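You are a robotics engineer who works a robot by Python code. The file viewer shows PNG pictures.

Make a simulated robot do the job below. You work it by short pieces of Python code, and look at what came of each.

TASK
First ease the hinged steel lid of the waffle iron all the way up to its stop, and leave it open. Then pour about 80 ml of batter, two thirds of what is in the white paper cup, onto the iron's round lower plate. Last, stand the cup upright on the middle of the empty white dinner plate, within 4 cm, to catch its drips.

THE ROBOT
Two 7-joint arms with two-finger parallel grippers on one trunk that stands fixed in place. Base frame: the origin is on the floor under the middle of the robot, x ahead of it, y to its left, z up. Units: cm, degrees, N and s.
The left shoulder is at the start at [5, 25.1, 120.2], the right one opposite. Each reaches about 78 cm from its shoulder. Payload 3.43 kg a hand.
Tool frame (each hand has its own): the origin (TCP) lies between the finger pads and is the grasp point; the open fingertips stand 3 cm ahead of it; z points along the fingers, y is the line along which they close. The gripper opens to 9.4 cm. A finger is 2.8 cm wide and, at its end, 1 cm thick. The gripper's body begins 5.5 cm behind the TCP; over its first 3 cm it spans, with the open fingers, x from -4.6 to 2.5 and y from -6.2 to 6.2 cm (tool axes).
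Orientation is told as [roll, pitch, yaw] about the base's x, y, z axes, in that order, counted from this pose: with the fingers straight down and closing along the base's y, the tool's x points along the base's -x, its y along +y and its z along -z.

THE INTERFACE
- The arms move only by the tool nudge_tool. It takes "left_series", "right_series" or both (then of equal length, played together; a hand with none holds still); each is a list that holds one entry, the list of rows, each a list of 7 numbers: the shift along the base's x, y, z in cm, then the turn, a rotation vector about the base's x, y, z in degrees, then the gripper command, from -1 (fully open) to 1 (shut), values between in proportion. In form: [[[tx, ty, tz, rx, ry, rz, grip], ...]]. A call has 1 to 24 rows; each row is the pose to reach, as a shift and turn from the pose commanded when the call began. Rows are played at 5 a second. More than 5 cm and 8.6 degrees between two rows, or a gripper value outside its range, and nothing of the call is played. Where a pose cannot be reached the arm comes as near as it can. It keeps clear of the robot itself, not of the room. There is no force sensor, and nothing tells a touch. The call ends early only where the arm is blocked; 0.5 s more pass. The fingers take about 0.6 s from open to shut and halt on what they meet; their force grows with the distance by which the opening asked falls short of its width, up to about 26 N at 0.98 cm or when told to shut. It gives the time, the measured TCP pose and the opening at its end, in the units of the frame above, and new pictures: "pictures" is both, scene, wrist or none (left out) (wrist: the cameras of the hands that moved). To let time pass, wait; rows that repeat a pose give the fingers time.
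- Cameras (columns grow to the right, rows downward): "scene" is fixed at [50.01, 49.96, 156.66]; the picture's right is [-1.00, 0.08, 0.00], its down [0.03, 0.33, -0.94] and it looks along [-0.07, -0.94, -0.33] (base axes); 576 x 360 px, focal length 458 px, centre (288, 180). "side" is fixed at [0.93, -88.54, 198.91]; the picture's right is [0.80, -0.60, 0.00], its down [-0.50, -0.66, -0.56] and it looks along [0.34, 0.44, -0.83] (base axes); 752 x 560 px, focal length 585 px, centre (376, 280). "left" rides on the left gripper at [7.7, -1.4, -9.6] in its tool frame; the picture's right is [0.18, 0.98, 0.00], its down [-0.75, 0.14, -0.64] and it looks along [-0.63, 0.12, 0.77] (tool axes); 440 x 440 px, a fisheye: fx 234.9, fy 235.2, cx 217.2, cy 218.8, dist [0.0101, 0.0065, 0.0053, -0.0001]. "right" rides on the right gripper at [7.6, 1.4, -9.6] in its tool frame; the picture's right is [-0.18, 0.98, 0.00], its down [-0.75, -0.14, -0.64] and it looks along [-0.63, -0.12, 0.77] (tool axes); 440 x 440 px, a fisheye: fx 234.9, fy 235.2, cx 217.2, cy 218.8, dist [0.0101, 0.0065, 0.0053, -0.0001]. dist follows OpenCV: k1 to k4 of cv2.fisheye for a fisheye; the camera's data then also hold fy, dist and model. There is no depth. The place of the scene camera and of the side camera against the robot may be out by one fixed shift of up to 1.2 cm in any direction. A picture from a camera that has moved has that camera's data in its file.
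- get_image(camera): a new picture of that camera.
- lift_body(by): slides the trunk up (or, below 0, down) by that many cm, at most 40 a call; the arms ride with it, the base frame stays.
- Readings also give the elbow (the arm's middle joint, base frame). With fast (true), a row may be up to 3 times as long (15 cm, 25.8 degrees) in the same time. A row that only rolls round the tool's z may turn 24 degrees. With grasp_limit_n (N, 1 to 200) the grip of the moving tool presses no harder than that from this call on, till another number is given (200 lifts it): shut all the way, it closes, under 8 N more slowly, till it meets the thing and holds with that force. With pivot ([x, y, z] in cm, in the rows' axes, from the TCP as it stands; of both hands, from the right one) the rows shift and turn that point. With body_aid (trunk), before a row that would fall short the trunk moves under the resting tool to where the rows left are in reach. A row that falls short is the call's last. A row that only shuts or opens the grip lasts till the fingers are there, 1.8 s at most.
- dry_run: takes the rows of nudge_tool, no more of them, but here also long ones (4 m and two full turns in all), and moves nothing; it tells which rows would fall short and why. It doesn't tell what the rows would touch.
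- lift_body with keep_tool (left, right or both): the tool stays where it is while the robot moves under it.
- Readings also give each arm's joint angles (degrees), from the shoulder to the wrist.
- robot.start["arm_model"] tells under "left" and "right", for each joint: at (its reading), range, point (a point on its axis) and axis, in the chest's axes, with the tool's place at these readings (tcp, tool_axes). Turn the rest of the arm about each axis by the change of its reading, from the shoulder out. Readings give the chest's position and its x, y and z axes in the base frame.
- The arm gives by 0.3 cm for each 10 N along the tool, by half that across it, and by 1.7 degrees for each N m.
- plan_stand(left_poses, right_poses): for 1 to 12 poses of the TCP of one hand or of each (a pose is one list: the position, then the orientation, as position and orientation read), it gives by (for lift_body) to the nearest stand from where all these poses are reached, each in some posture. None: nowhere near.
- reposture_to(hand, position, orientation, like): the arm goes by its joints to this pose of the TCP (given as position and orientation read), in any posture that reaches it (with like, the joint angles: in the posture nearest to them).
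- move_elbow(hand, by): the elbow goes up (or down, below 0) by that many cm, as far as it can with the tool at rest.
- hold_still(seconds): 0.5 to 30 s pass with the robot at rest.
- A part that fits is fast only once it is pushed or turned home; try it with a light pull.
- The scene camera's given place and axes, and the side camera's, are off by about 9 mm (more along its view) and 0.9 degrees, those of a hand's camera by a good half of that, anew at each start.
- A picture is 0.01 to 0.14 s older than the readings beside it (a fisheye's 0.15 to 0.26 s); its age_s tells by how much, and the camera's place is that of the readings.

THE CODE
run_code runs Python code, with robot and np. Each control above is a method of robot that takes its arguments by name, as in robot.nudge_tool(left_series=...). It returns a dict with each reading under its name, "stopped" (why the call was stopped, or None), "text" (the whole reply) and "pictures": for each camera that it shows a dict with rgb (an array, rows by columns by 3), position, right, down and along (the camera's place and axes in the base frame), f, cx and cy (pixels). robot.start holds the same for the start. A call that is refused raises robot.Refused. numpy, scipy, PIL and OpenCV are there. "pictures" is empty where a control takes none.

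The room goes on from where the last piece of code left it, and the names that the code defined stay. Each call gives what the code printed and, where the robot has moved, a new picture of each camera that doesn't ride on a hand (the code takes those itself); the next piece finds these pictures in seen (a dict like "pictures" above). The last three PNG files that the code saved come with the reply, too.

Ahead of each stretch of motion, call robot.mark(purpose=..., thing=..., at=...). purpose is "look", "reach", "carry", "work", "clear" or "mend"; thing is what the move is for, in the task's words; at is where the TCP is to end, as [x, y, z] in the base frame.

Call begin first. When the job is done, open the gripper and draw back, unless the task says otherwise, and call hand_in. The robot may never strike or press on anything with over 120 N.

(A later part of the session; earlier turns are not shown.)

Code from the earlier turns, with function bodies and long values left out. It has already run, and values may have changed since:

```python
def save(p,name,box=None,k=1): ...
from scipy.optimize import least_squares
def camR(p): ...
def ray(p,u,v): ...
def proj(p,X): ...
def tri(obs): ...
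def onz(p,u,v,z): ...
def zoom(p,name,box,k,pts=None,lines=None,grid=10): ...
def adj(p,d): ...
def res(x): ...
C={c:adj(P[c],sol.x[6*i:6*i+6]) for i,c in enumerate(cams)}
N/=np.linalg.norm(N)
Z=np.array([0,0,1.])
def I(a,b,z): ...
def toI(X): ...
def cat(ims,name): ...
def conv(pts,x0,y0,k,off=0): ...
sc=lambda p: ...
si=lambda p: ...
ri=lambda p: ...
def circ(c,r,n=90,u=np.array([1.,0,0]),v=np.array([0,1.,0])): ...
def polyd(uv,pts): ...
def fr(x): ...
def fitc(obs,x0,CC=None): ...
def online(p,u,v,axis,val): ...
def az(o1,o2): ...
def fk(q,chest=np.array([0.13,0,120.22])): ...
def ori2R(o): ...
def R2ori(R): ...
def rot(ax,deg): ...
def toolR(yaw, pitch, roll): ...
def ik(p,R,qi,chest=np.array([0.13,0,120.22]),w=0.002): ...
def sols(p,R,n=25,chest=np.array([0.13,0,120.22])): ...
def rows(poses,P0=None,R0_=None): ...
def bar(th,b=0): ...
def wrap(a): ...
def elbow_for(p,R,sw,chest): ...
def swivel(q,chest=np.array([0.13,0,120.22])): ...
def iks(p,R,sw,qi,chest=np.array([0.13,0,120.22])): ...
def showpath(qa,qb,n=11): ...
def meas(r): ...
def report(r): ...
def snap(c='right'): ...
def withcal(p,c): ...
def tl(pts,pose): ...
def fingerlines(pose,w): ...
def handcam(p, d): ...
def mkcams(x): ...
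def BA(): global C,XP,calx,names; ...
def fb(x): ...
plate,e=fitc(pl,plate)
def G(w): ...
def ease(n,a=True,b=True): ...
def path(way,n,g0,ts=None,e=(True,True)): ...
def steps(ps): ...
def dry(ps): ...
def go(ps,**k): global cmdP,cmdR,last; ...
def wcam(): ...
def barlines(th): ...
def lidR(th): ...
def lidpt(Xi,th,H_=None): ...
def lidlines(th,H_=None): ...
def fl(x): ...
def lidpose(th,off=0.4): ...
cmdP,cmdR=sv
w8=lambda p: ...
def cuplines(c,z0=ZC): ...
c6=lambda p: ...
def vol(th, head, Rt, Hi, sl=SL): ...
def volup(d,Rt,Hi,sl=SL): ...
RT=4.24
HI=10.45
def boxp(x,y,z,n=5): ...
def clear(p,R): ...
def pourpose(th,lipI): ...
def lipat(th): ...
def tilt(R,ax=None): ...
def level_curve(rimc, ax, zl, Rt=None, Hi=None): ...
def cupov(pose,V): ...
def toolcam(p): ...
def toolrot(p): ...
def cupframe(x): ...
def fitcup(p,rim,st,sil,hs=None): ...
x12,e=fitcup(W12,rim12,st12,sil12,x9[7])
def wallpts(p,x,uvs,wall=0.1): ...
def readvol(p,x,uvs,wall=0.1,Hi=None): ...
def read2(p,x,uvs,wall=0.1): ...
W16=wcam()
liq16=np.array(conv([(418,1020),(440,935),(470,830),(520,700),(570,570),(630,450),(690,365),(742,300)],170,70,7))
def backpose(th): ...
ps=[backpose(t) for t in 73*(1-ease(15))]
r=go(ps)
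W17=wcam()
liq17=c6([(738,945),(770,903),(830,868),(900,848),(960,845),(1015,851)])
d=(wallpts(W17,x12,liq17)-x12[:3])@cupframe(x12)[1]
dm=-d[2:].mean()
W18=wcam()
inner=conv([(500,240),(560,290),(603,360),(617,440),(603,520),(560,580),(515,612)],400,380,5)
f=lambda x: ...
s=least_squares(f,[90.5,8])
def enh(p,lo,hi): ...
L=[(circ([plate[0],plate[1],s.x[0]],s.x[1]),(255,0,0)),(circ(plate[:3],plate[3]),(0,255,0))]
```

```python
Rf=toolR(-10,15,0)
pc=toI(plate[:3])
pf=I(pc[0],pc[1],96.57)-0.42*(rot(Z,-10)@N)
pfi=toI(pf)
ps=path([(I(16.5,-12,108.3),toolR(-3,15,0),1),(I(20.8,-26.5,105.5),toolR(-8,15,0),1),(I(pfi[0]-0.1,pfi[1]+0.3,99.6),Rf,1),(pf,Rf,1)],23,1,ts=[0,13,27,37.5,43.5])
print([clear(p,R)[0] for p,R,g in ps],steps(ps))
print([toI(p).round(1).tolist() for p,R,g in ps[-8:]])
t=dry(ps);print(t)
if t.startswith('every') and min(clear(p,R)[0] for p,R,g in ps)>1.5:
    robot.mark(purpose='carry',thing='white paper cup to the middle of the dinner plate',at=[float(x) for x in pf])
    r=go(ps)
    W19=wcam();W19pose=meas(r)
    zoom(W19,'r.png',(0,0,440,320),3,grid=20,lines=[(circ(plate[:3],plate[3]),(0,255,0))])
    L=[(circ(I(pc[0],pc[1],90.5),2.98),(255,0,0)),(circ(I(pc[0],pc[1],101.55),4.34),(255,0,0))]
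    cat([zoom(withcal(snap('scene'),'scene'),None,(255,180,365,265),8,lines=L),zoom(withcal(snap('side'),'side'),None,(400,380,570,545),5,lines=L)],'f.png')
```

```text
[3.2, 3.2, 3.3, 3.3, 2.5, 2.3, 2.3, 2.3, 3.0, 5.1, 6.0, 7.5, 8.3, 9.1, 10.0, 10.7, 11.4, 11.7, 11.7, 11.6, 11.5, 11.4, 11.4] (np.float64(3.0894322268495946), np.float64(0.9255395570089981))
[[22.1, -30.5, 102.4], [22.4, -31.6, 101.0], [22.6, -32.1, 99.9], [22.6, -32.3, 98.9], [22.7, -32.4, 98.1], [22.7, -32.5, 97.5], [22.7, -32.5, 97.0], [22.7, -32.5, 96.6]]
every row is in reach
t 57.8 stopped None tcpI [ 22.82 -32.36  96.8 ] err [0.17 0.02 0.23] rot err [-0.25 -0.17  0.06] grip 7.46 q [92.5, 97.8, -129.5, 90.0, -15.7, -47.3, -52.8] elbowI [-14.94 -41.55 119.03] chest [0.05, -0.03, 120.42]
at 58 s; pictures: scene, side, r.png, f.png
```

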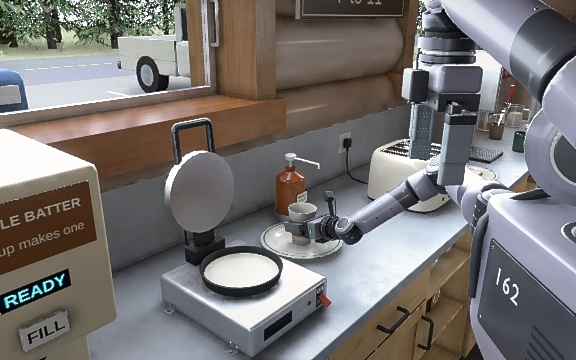

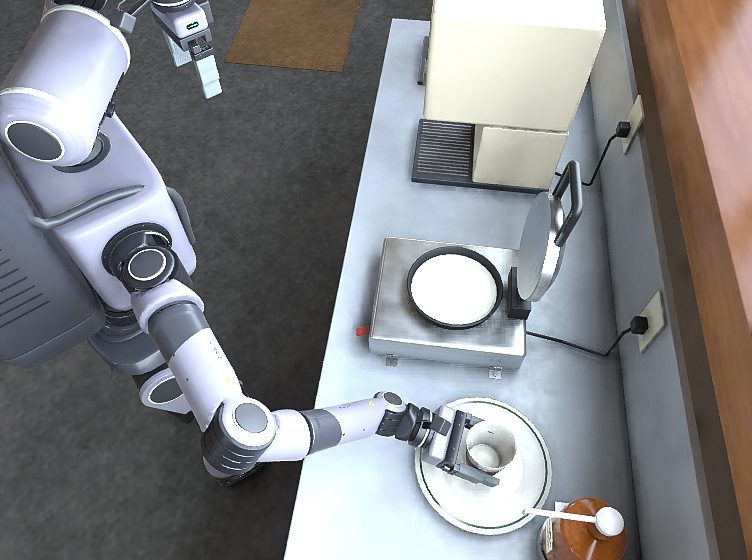

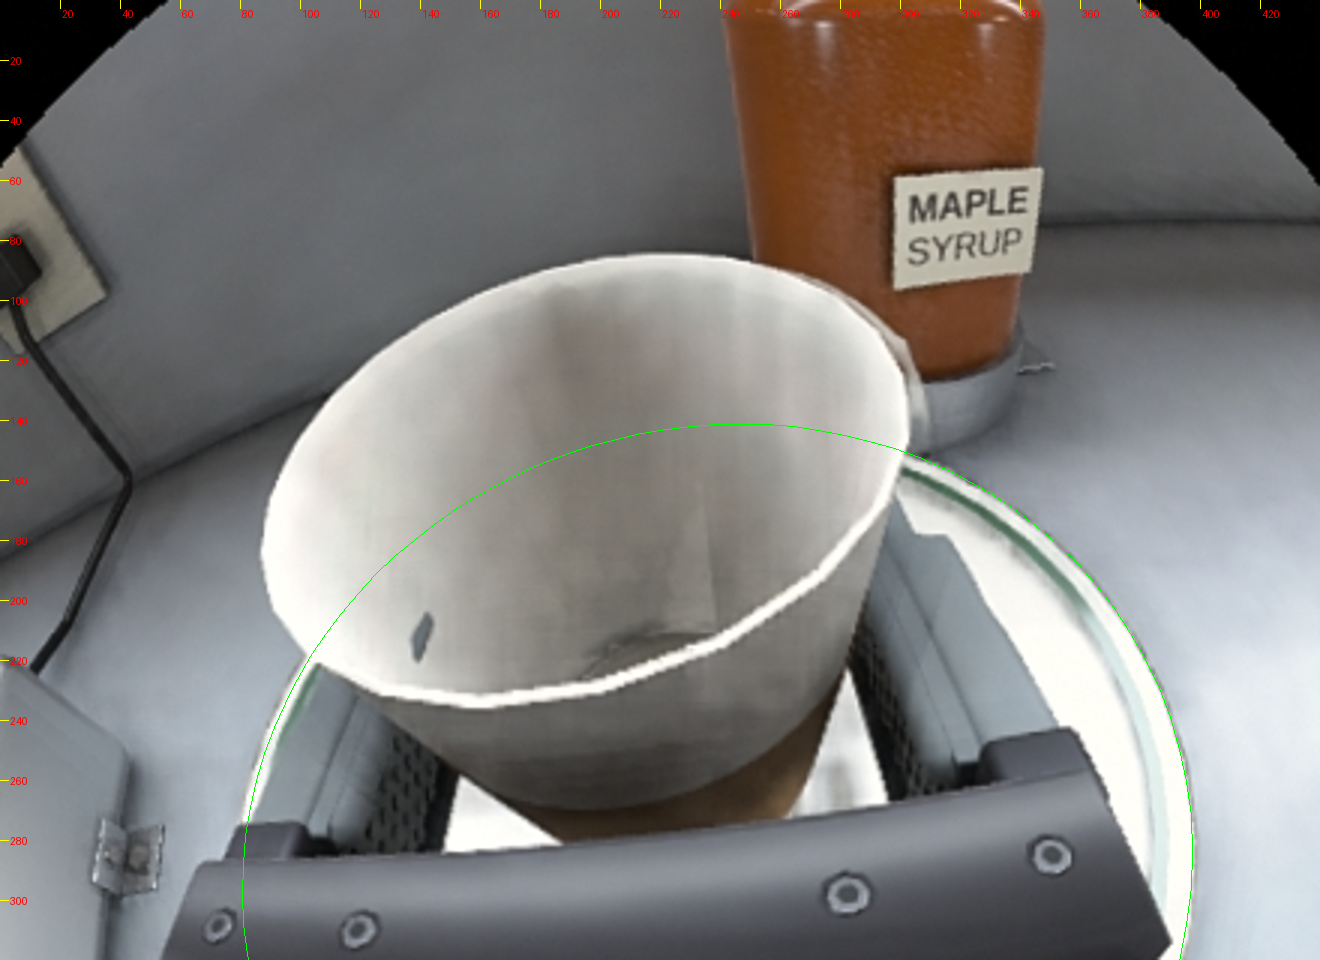

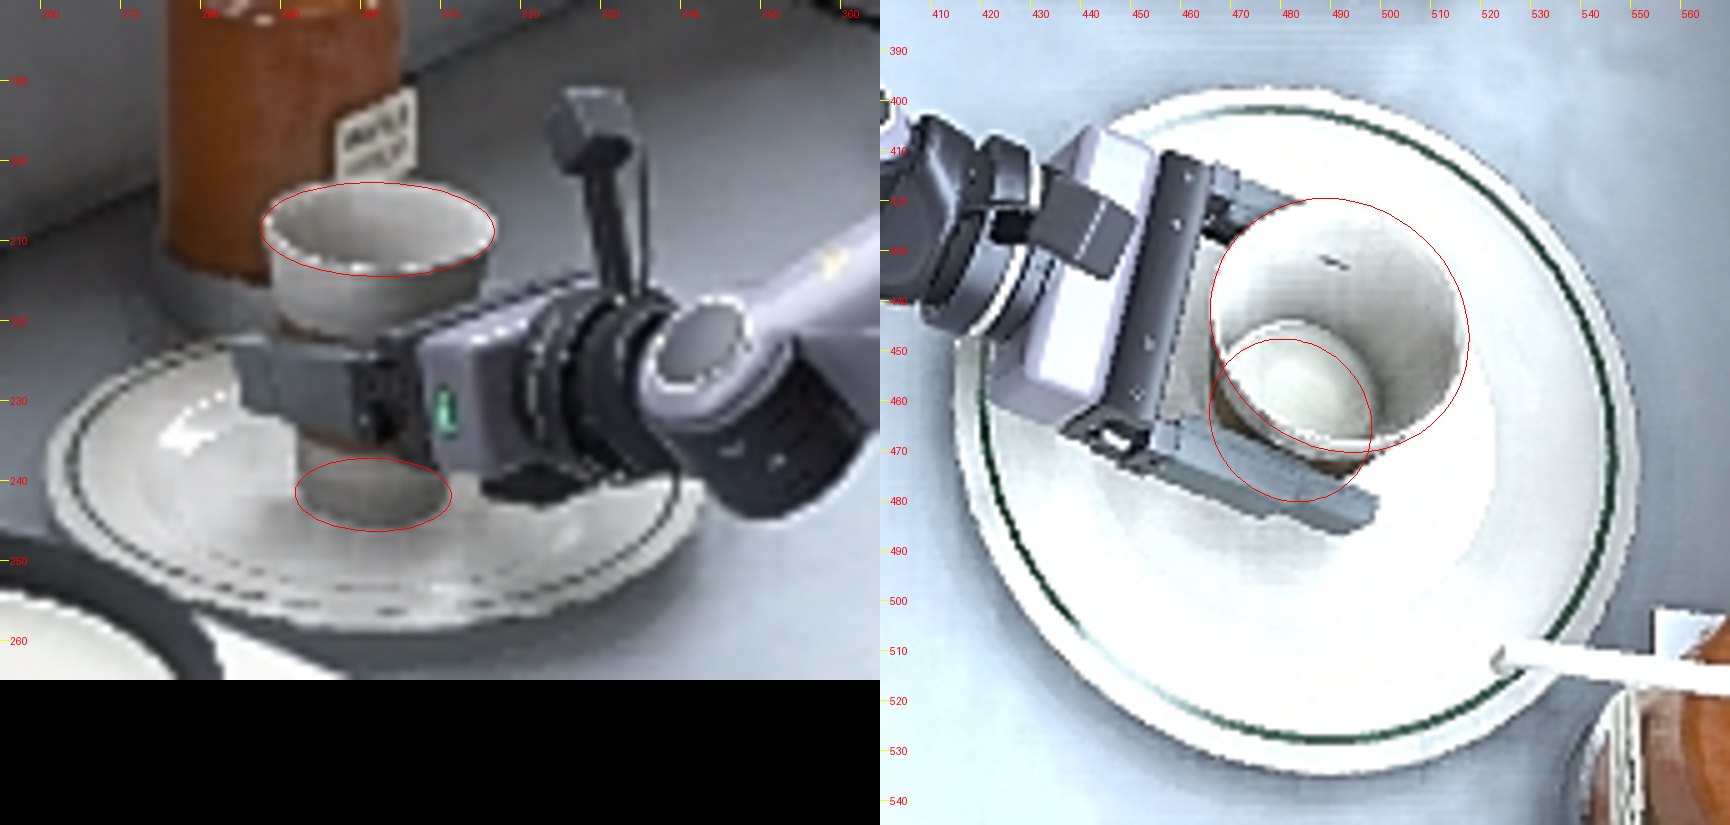

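```python
pe=pf-13*Rf[:,2]+8*Z
robot.mark(purpose='clear',thing='white paper cup',at=[float(x) for x in pe])
r=go([(cmdP,cmdR,-1)],grasp_limit_n=200)
if r['right_grip_width']>9.1:
    ps=path([(pf-4.5*Rf[:,2],Rf,-1),(pf-9*Rf[:,2]+1.5*Z,Rf,-1),(pe,Rf,-1)],11,-1)
    t=dry(ps);print(t,steps(ps))
    if t.startswith('every'): r=go(ps)
W20=wcam()
zoom(W20,'r.png',(0,0,440,320),3,grid=20,lines=[(circ(plate[:3],plate[3]),(0,255,0)),(circ(I(pc[0],pc[1],90.7),2.98),(255,0,0))])
Sf={c:withcal(snap(c),c) for c in ('scene','side')}
zoom(Sf['scene'],'l.png',(140,105,370,360),5,lines=lidlines(95)[1:],grid=20)
zoom(Sf['side'],'f.png',(340,140,640,550),3.3,lines=lidlines(95)[1:],grid=20)
```

```text
t 58.6 stopped None tcpI [ 22.67 -32.48  96.59] err [-0.01  0.04  0.02] rot err [-0.25 -0.17  0.06] grip 9.35 q [92.4, 97.6, -129.9, 89.9, -15.9, -47.5, -52.2] elbowI [-14.9  -41.72 118.92] chest [0.06, -0.05, 120.41]
every row is in reach (np.float64(2.2708855023072916), np.float64(0.0))
t 61.3 stopped None tcpI [ 10.41 -30.27 107.78] err [ 0.07 -0.02 -0.15] rot err [-0.1  -0.04  0.06] grip 9.35 q [83.4, 123.1, -103.9, 129.4, -2.3, -59.4, -78.5] elbowI [-26.18 -47.83 121.5 ] chest [0.07, -0.06, 120.46]
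at 61 s; pictures: scene, side, r.png, l.png, f.png
```

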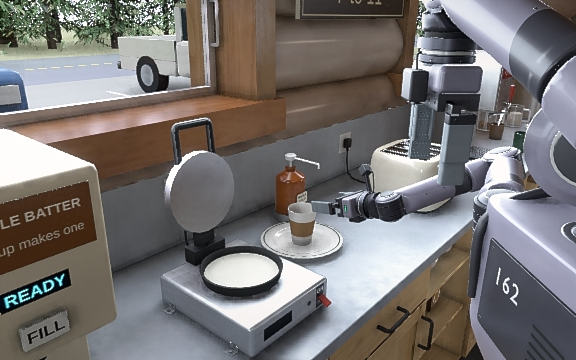

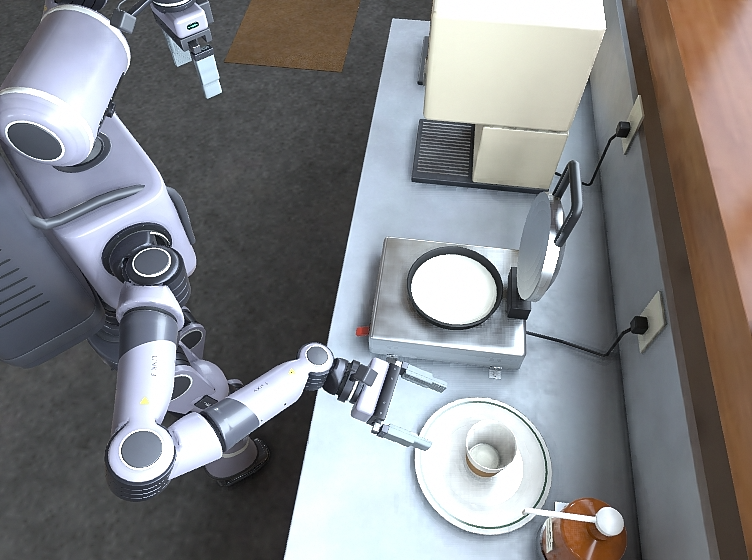

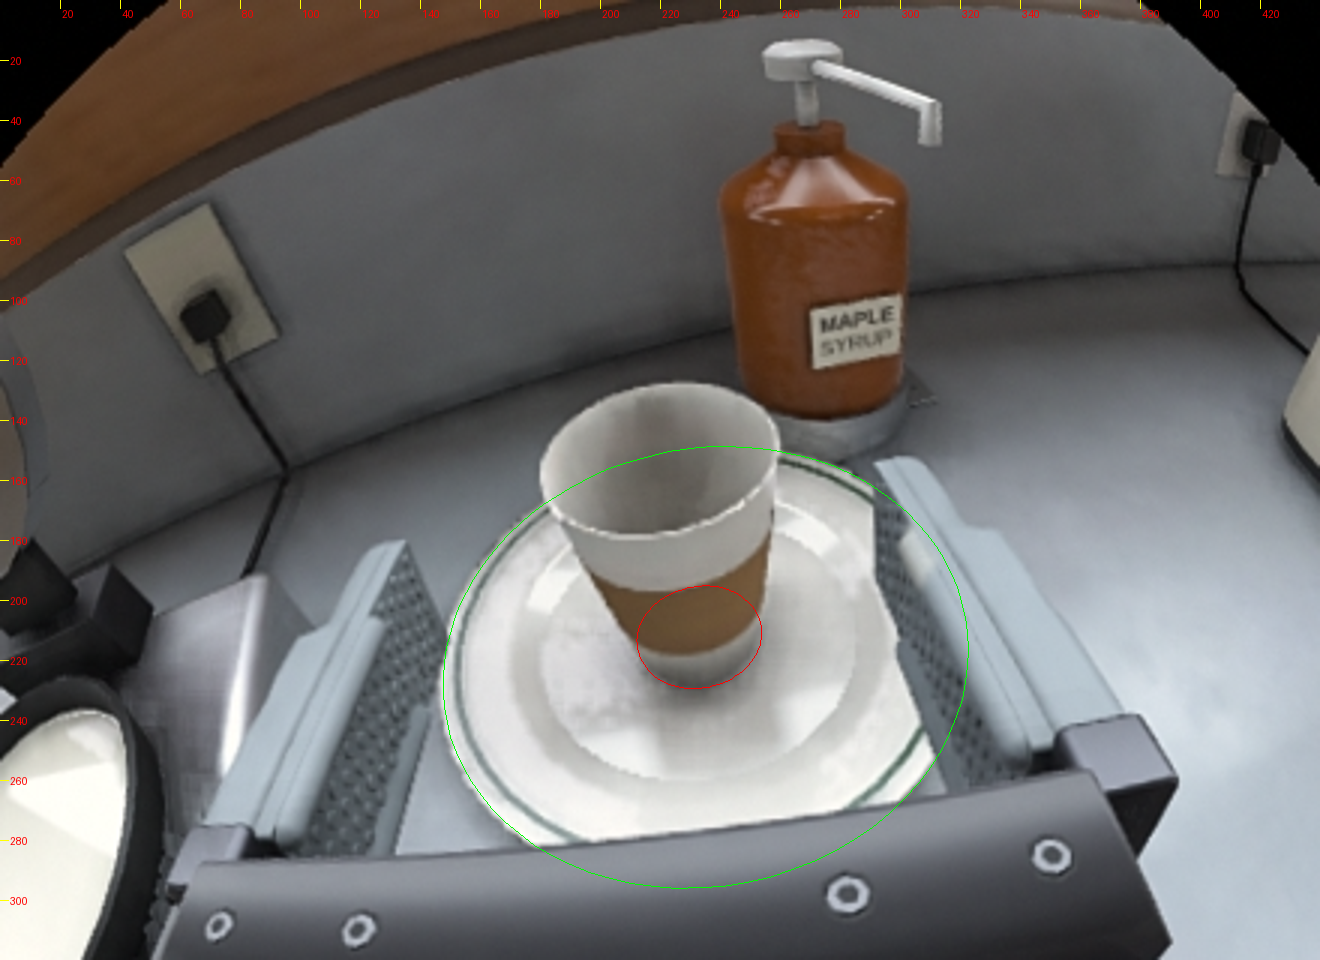

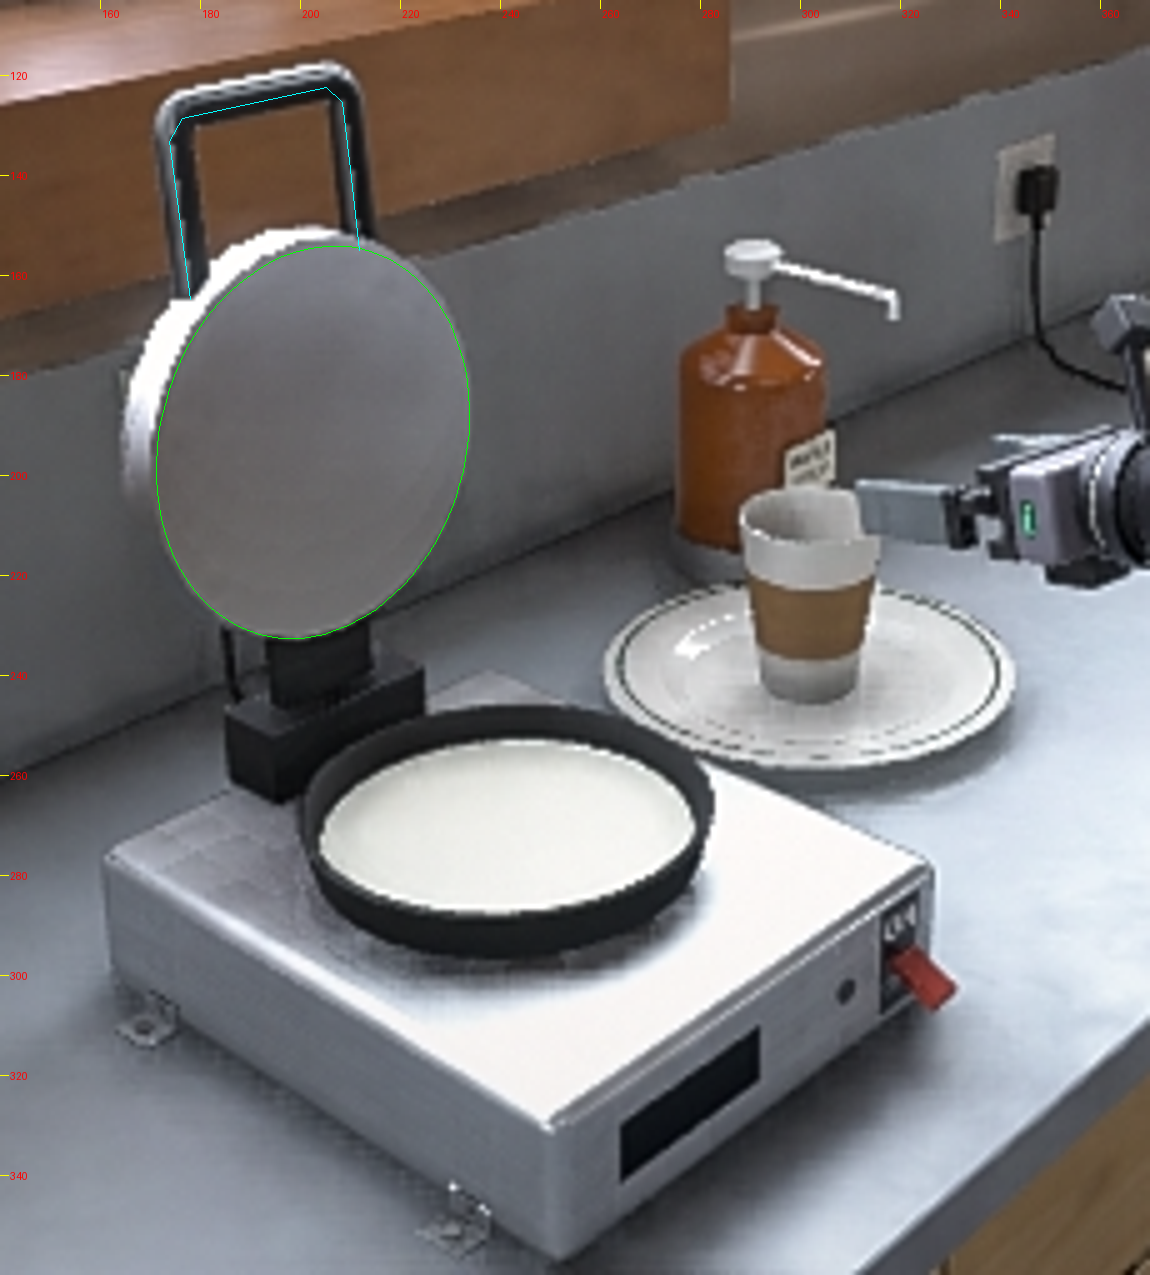

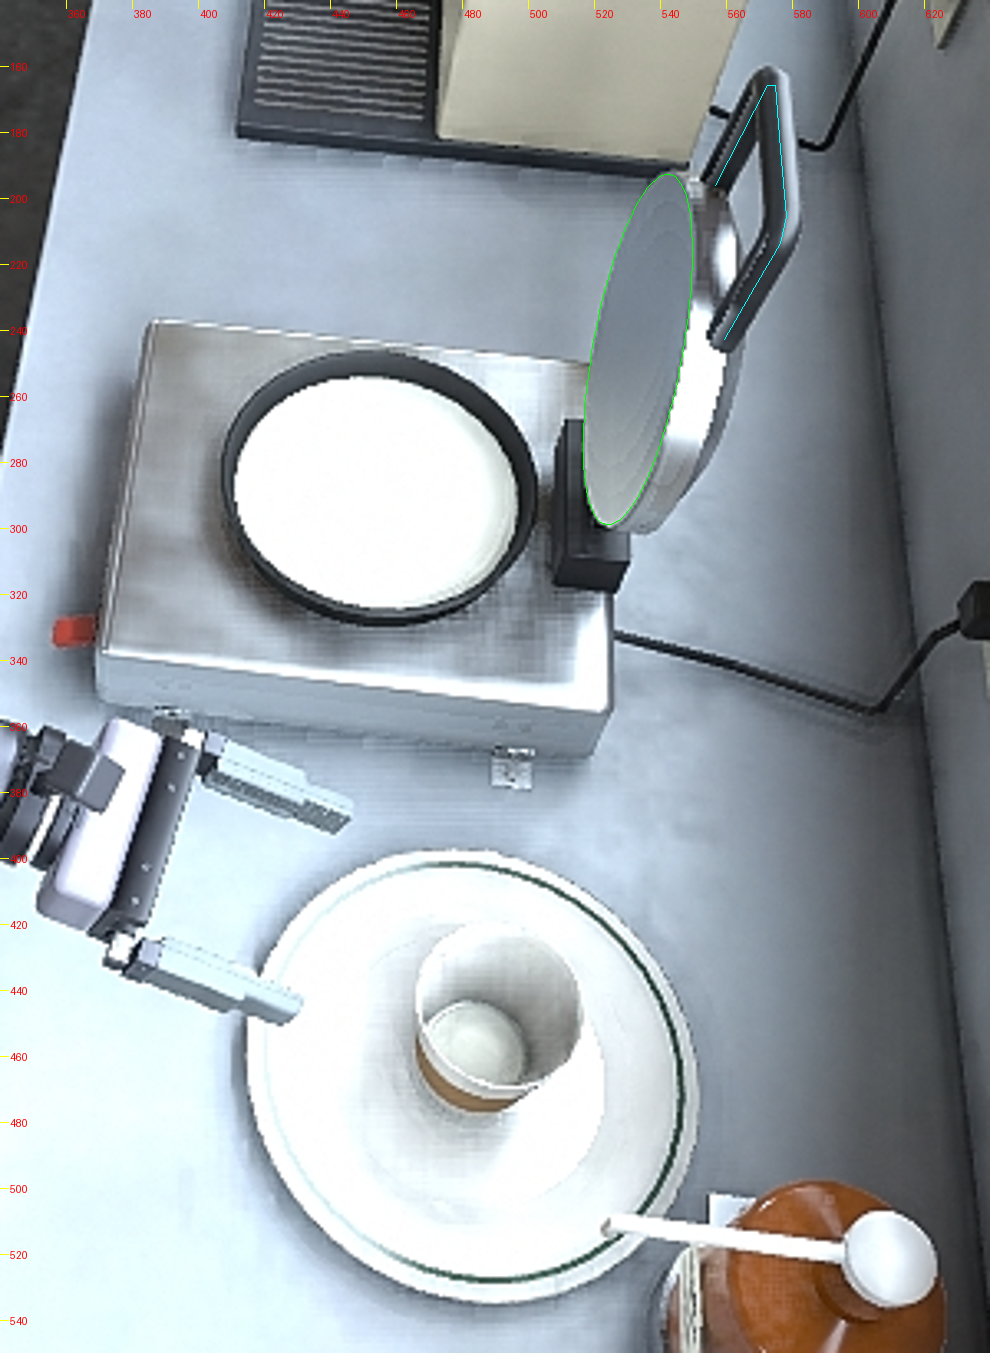

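Request:
hand_in()

```text
Handed in.
```

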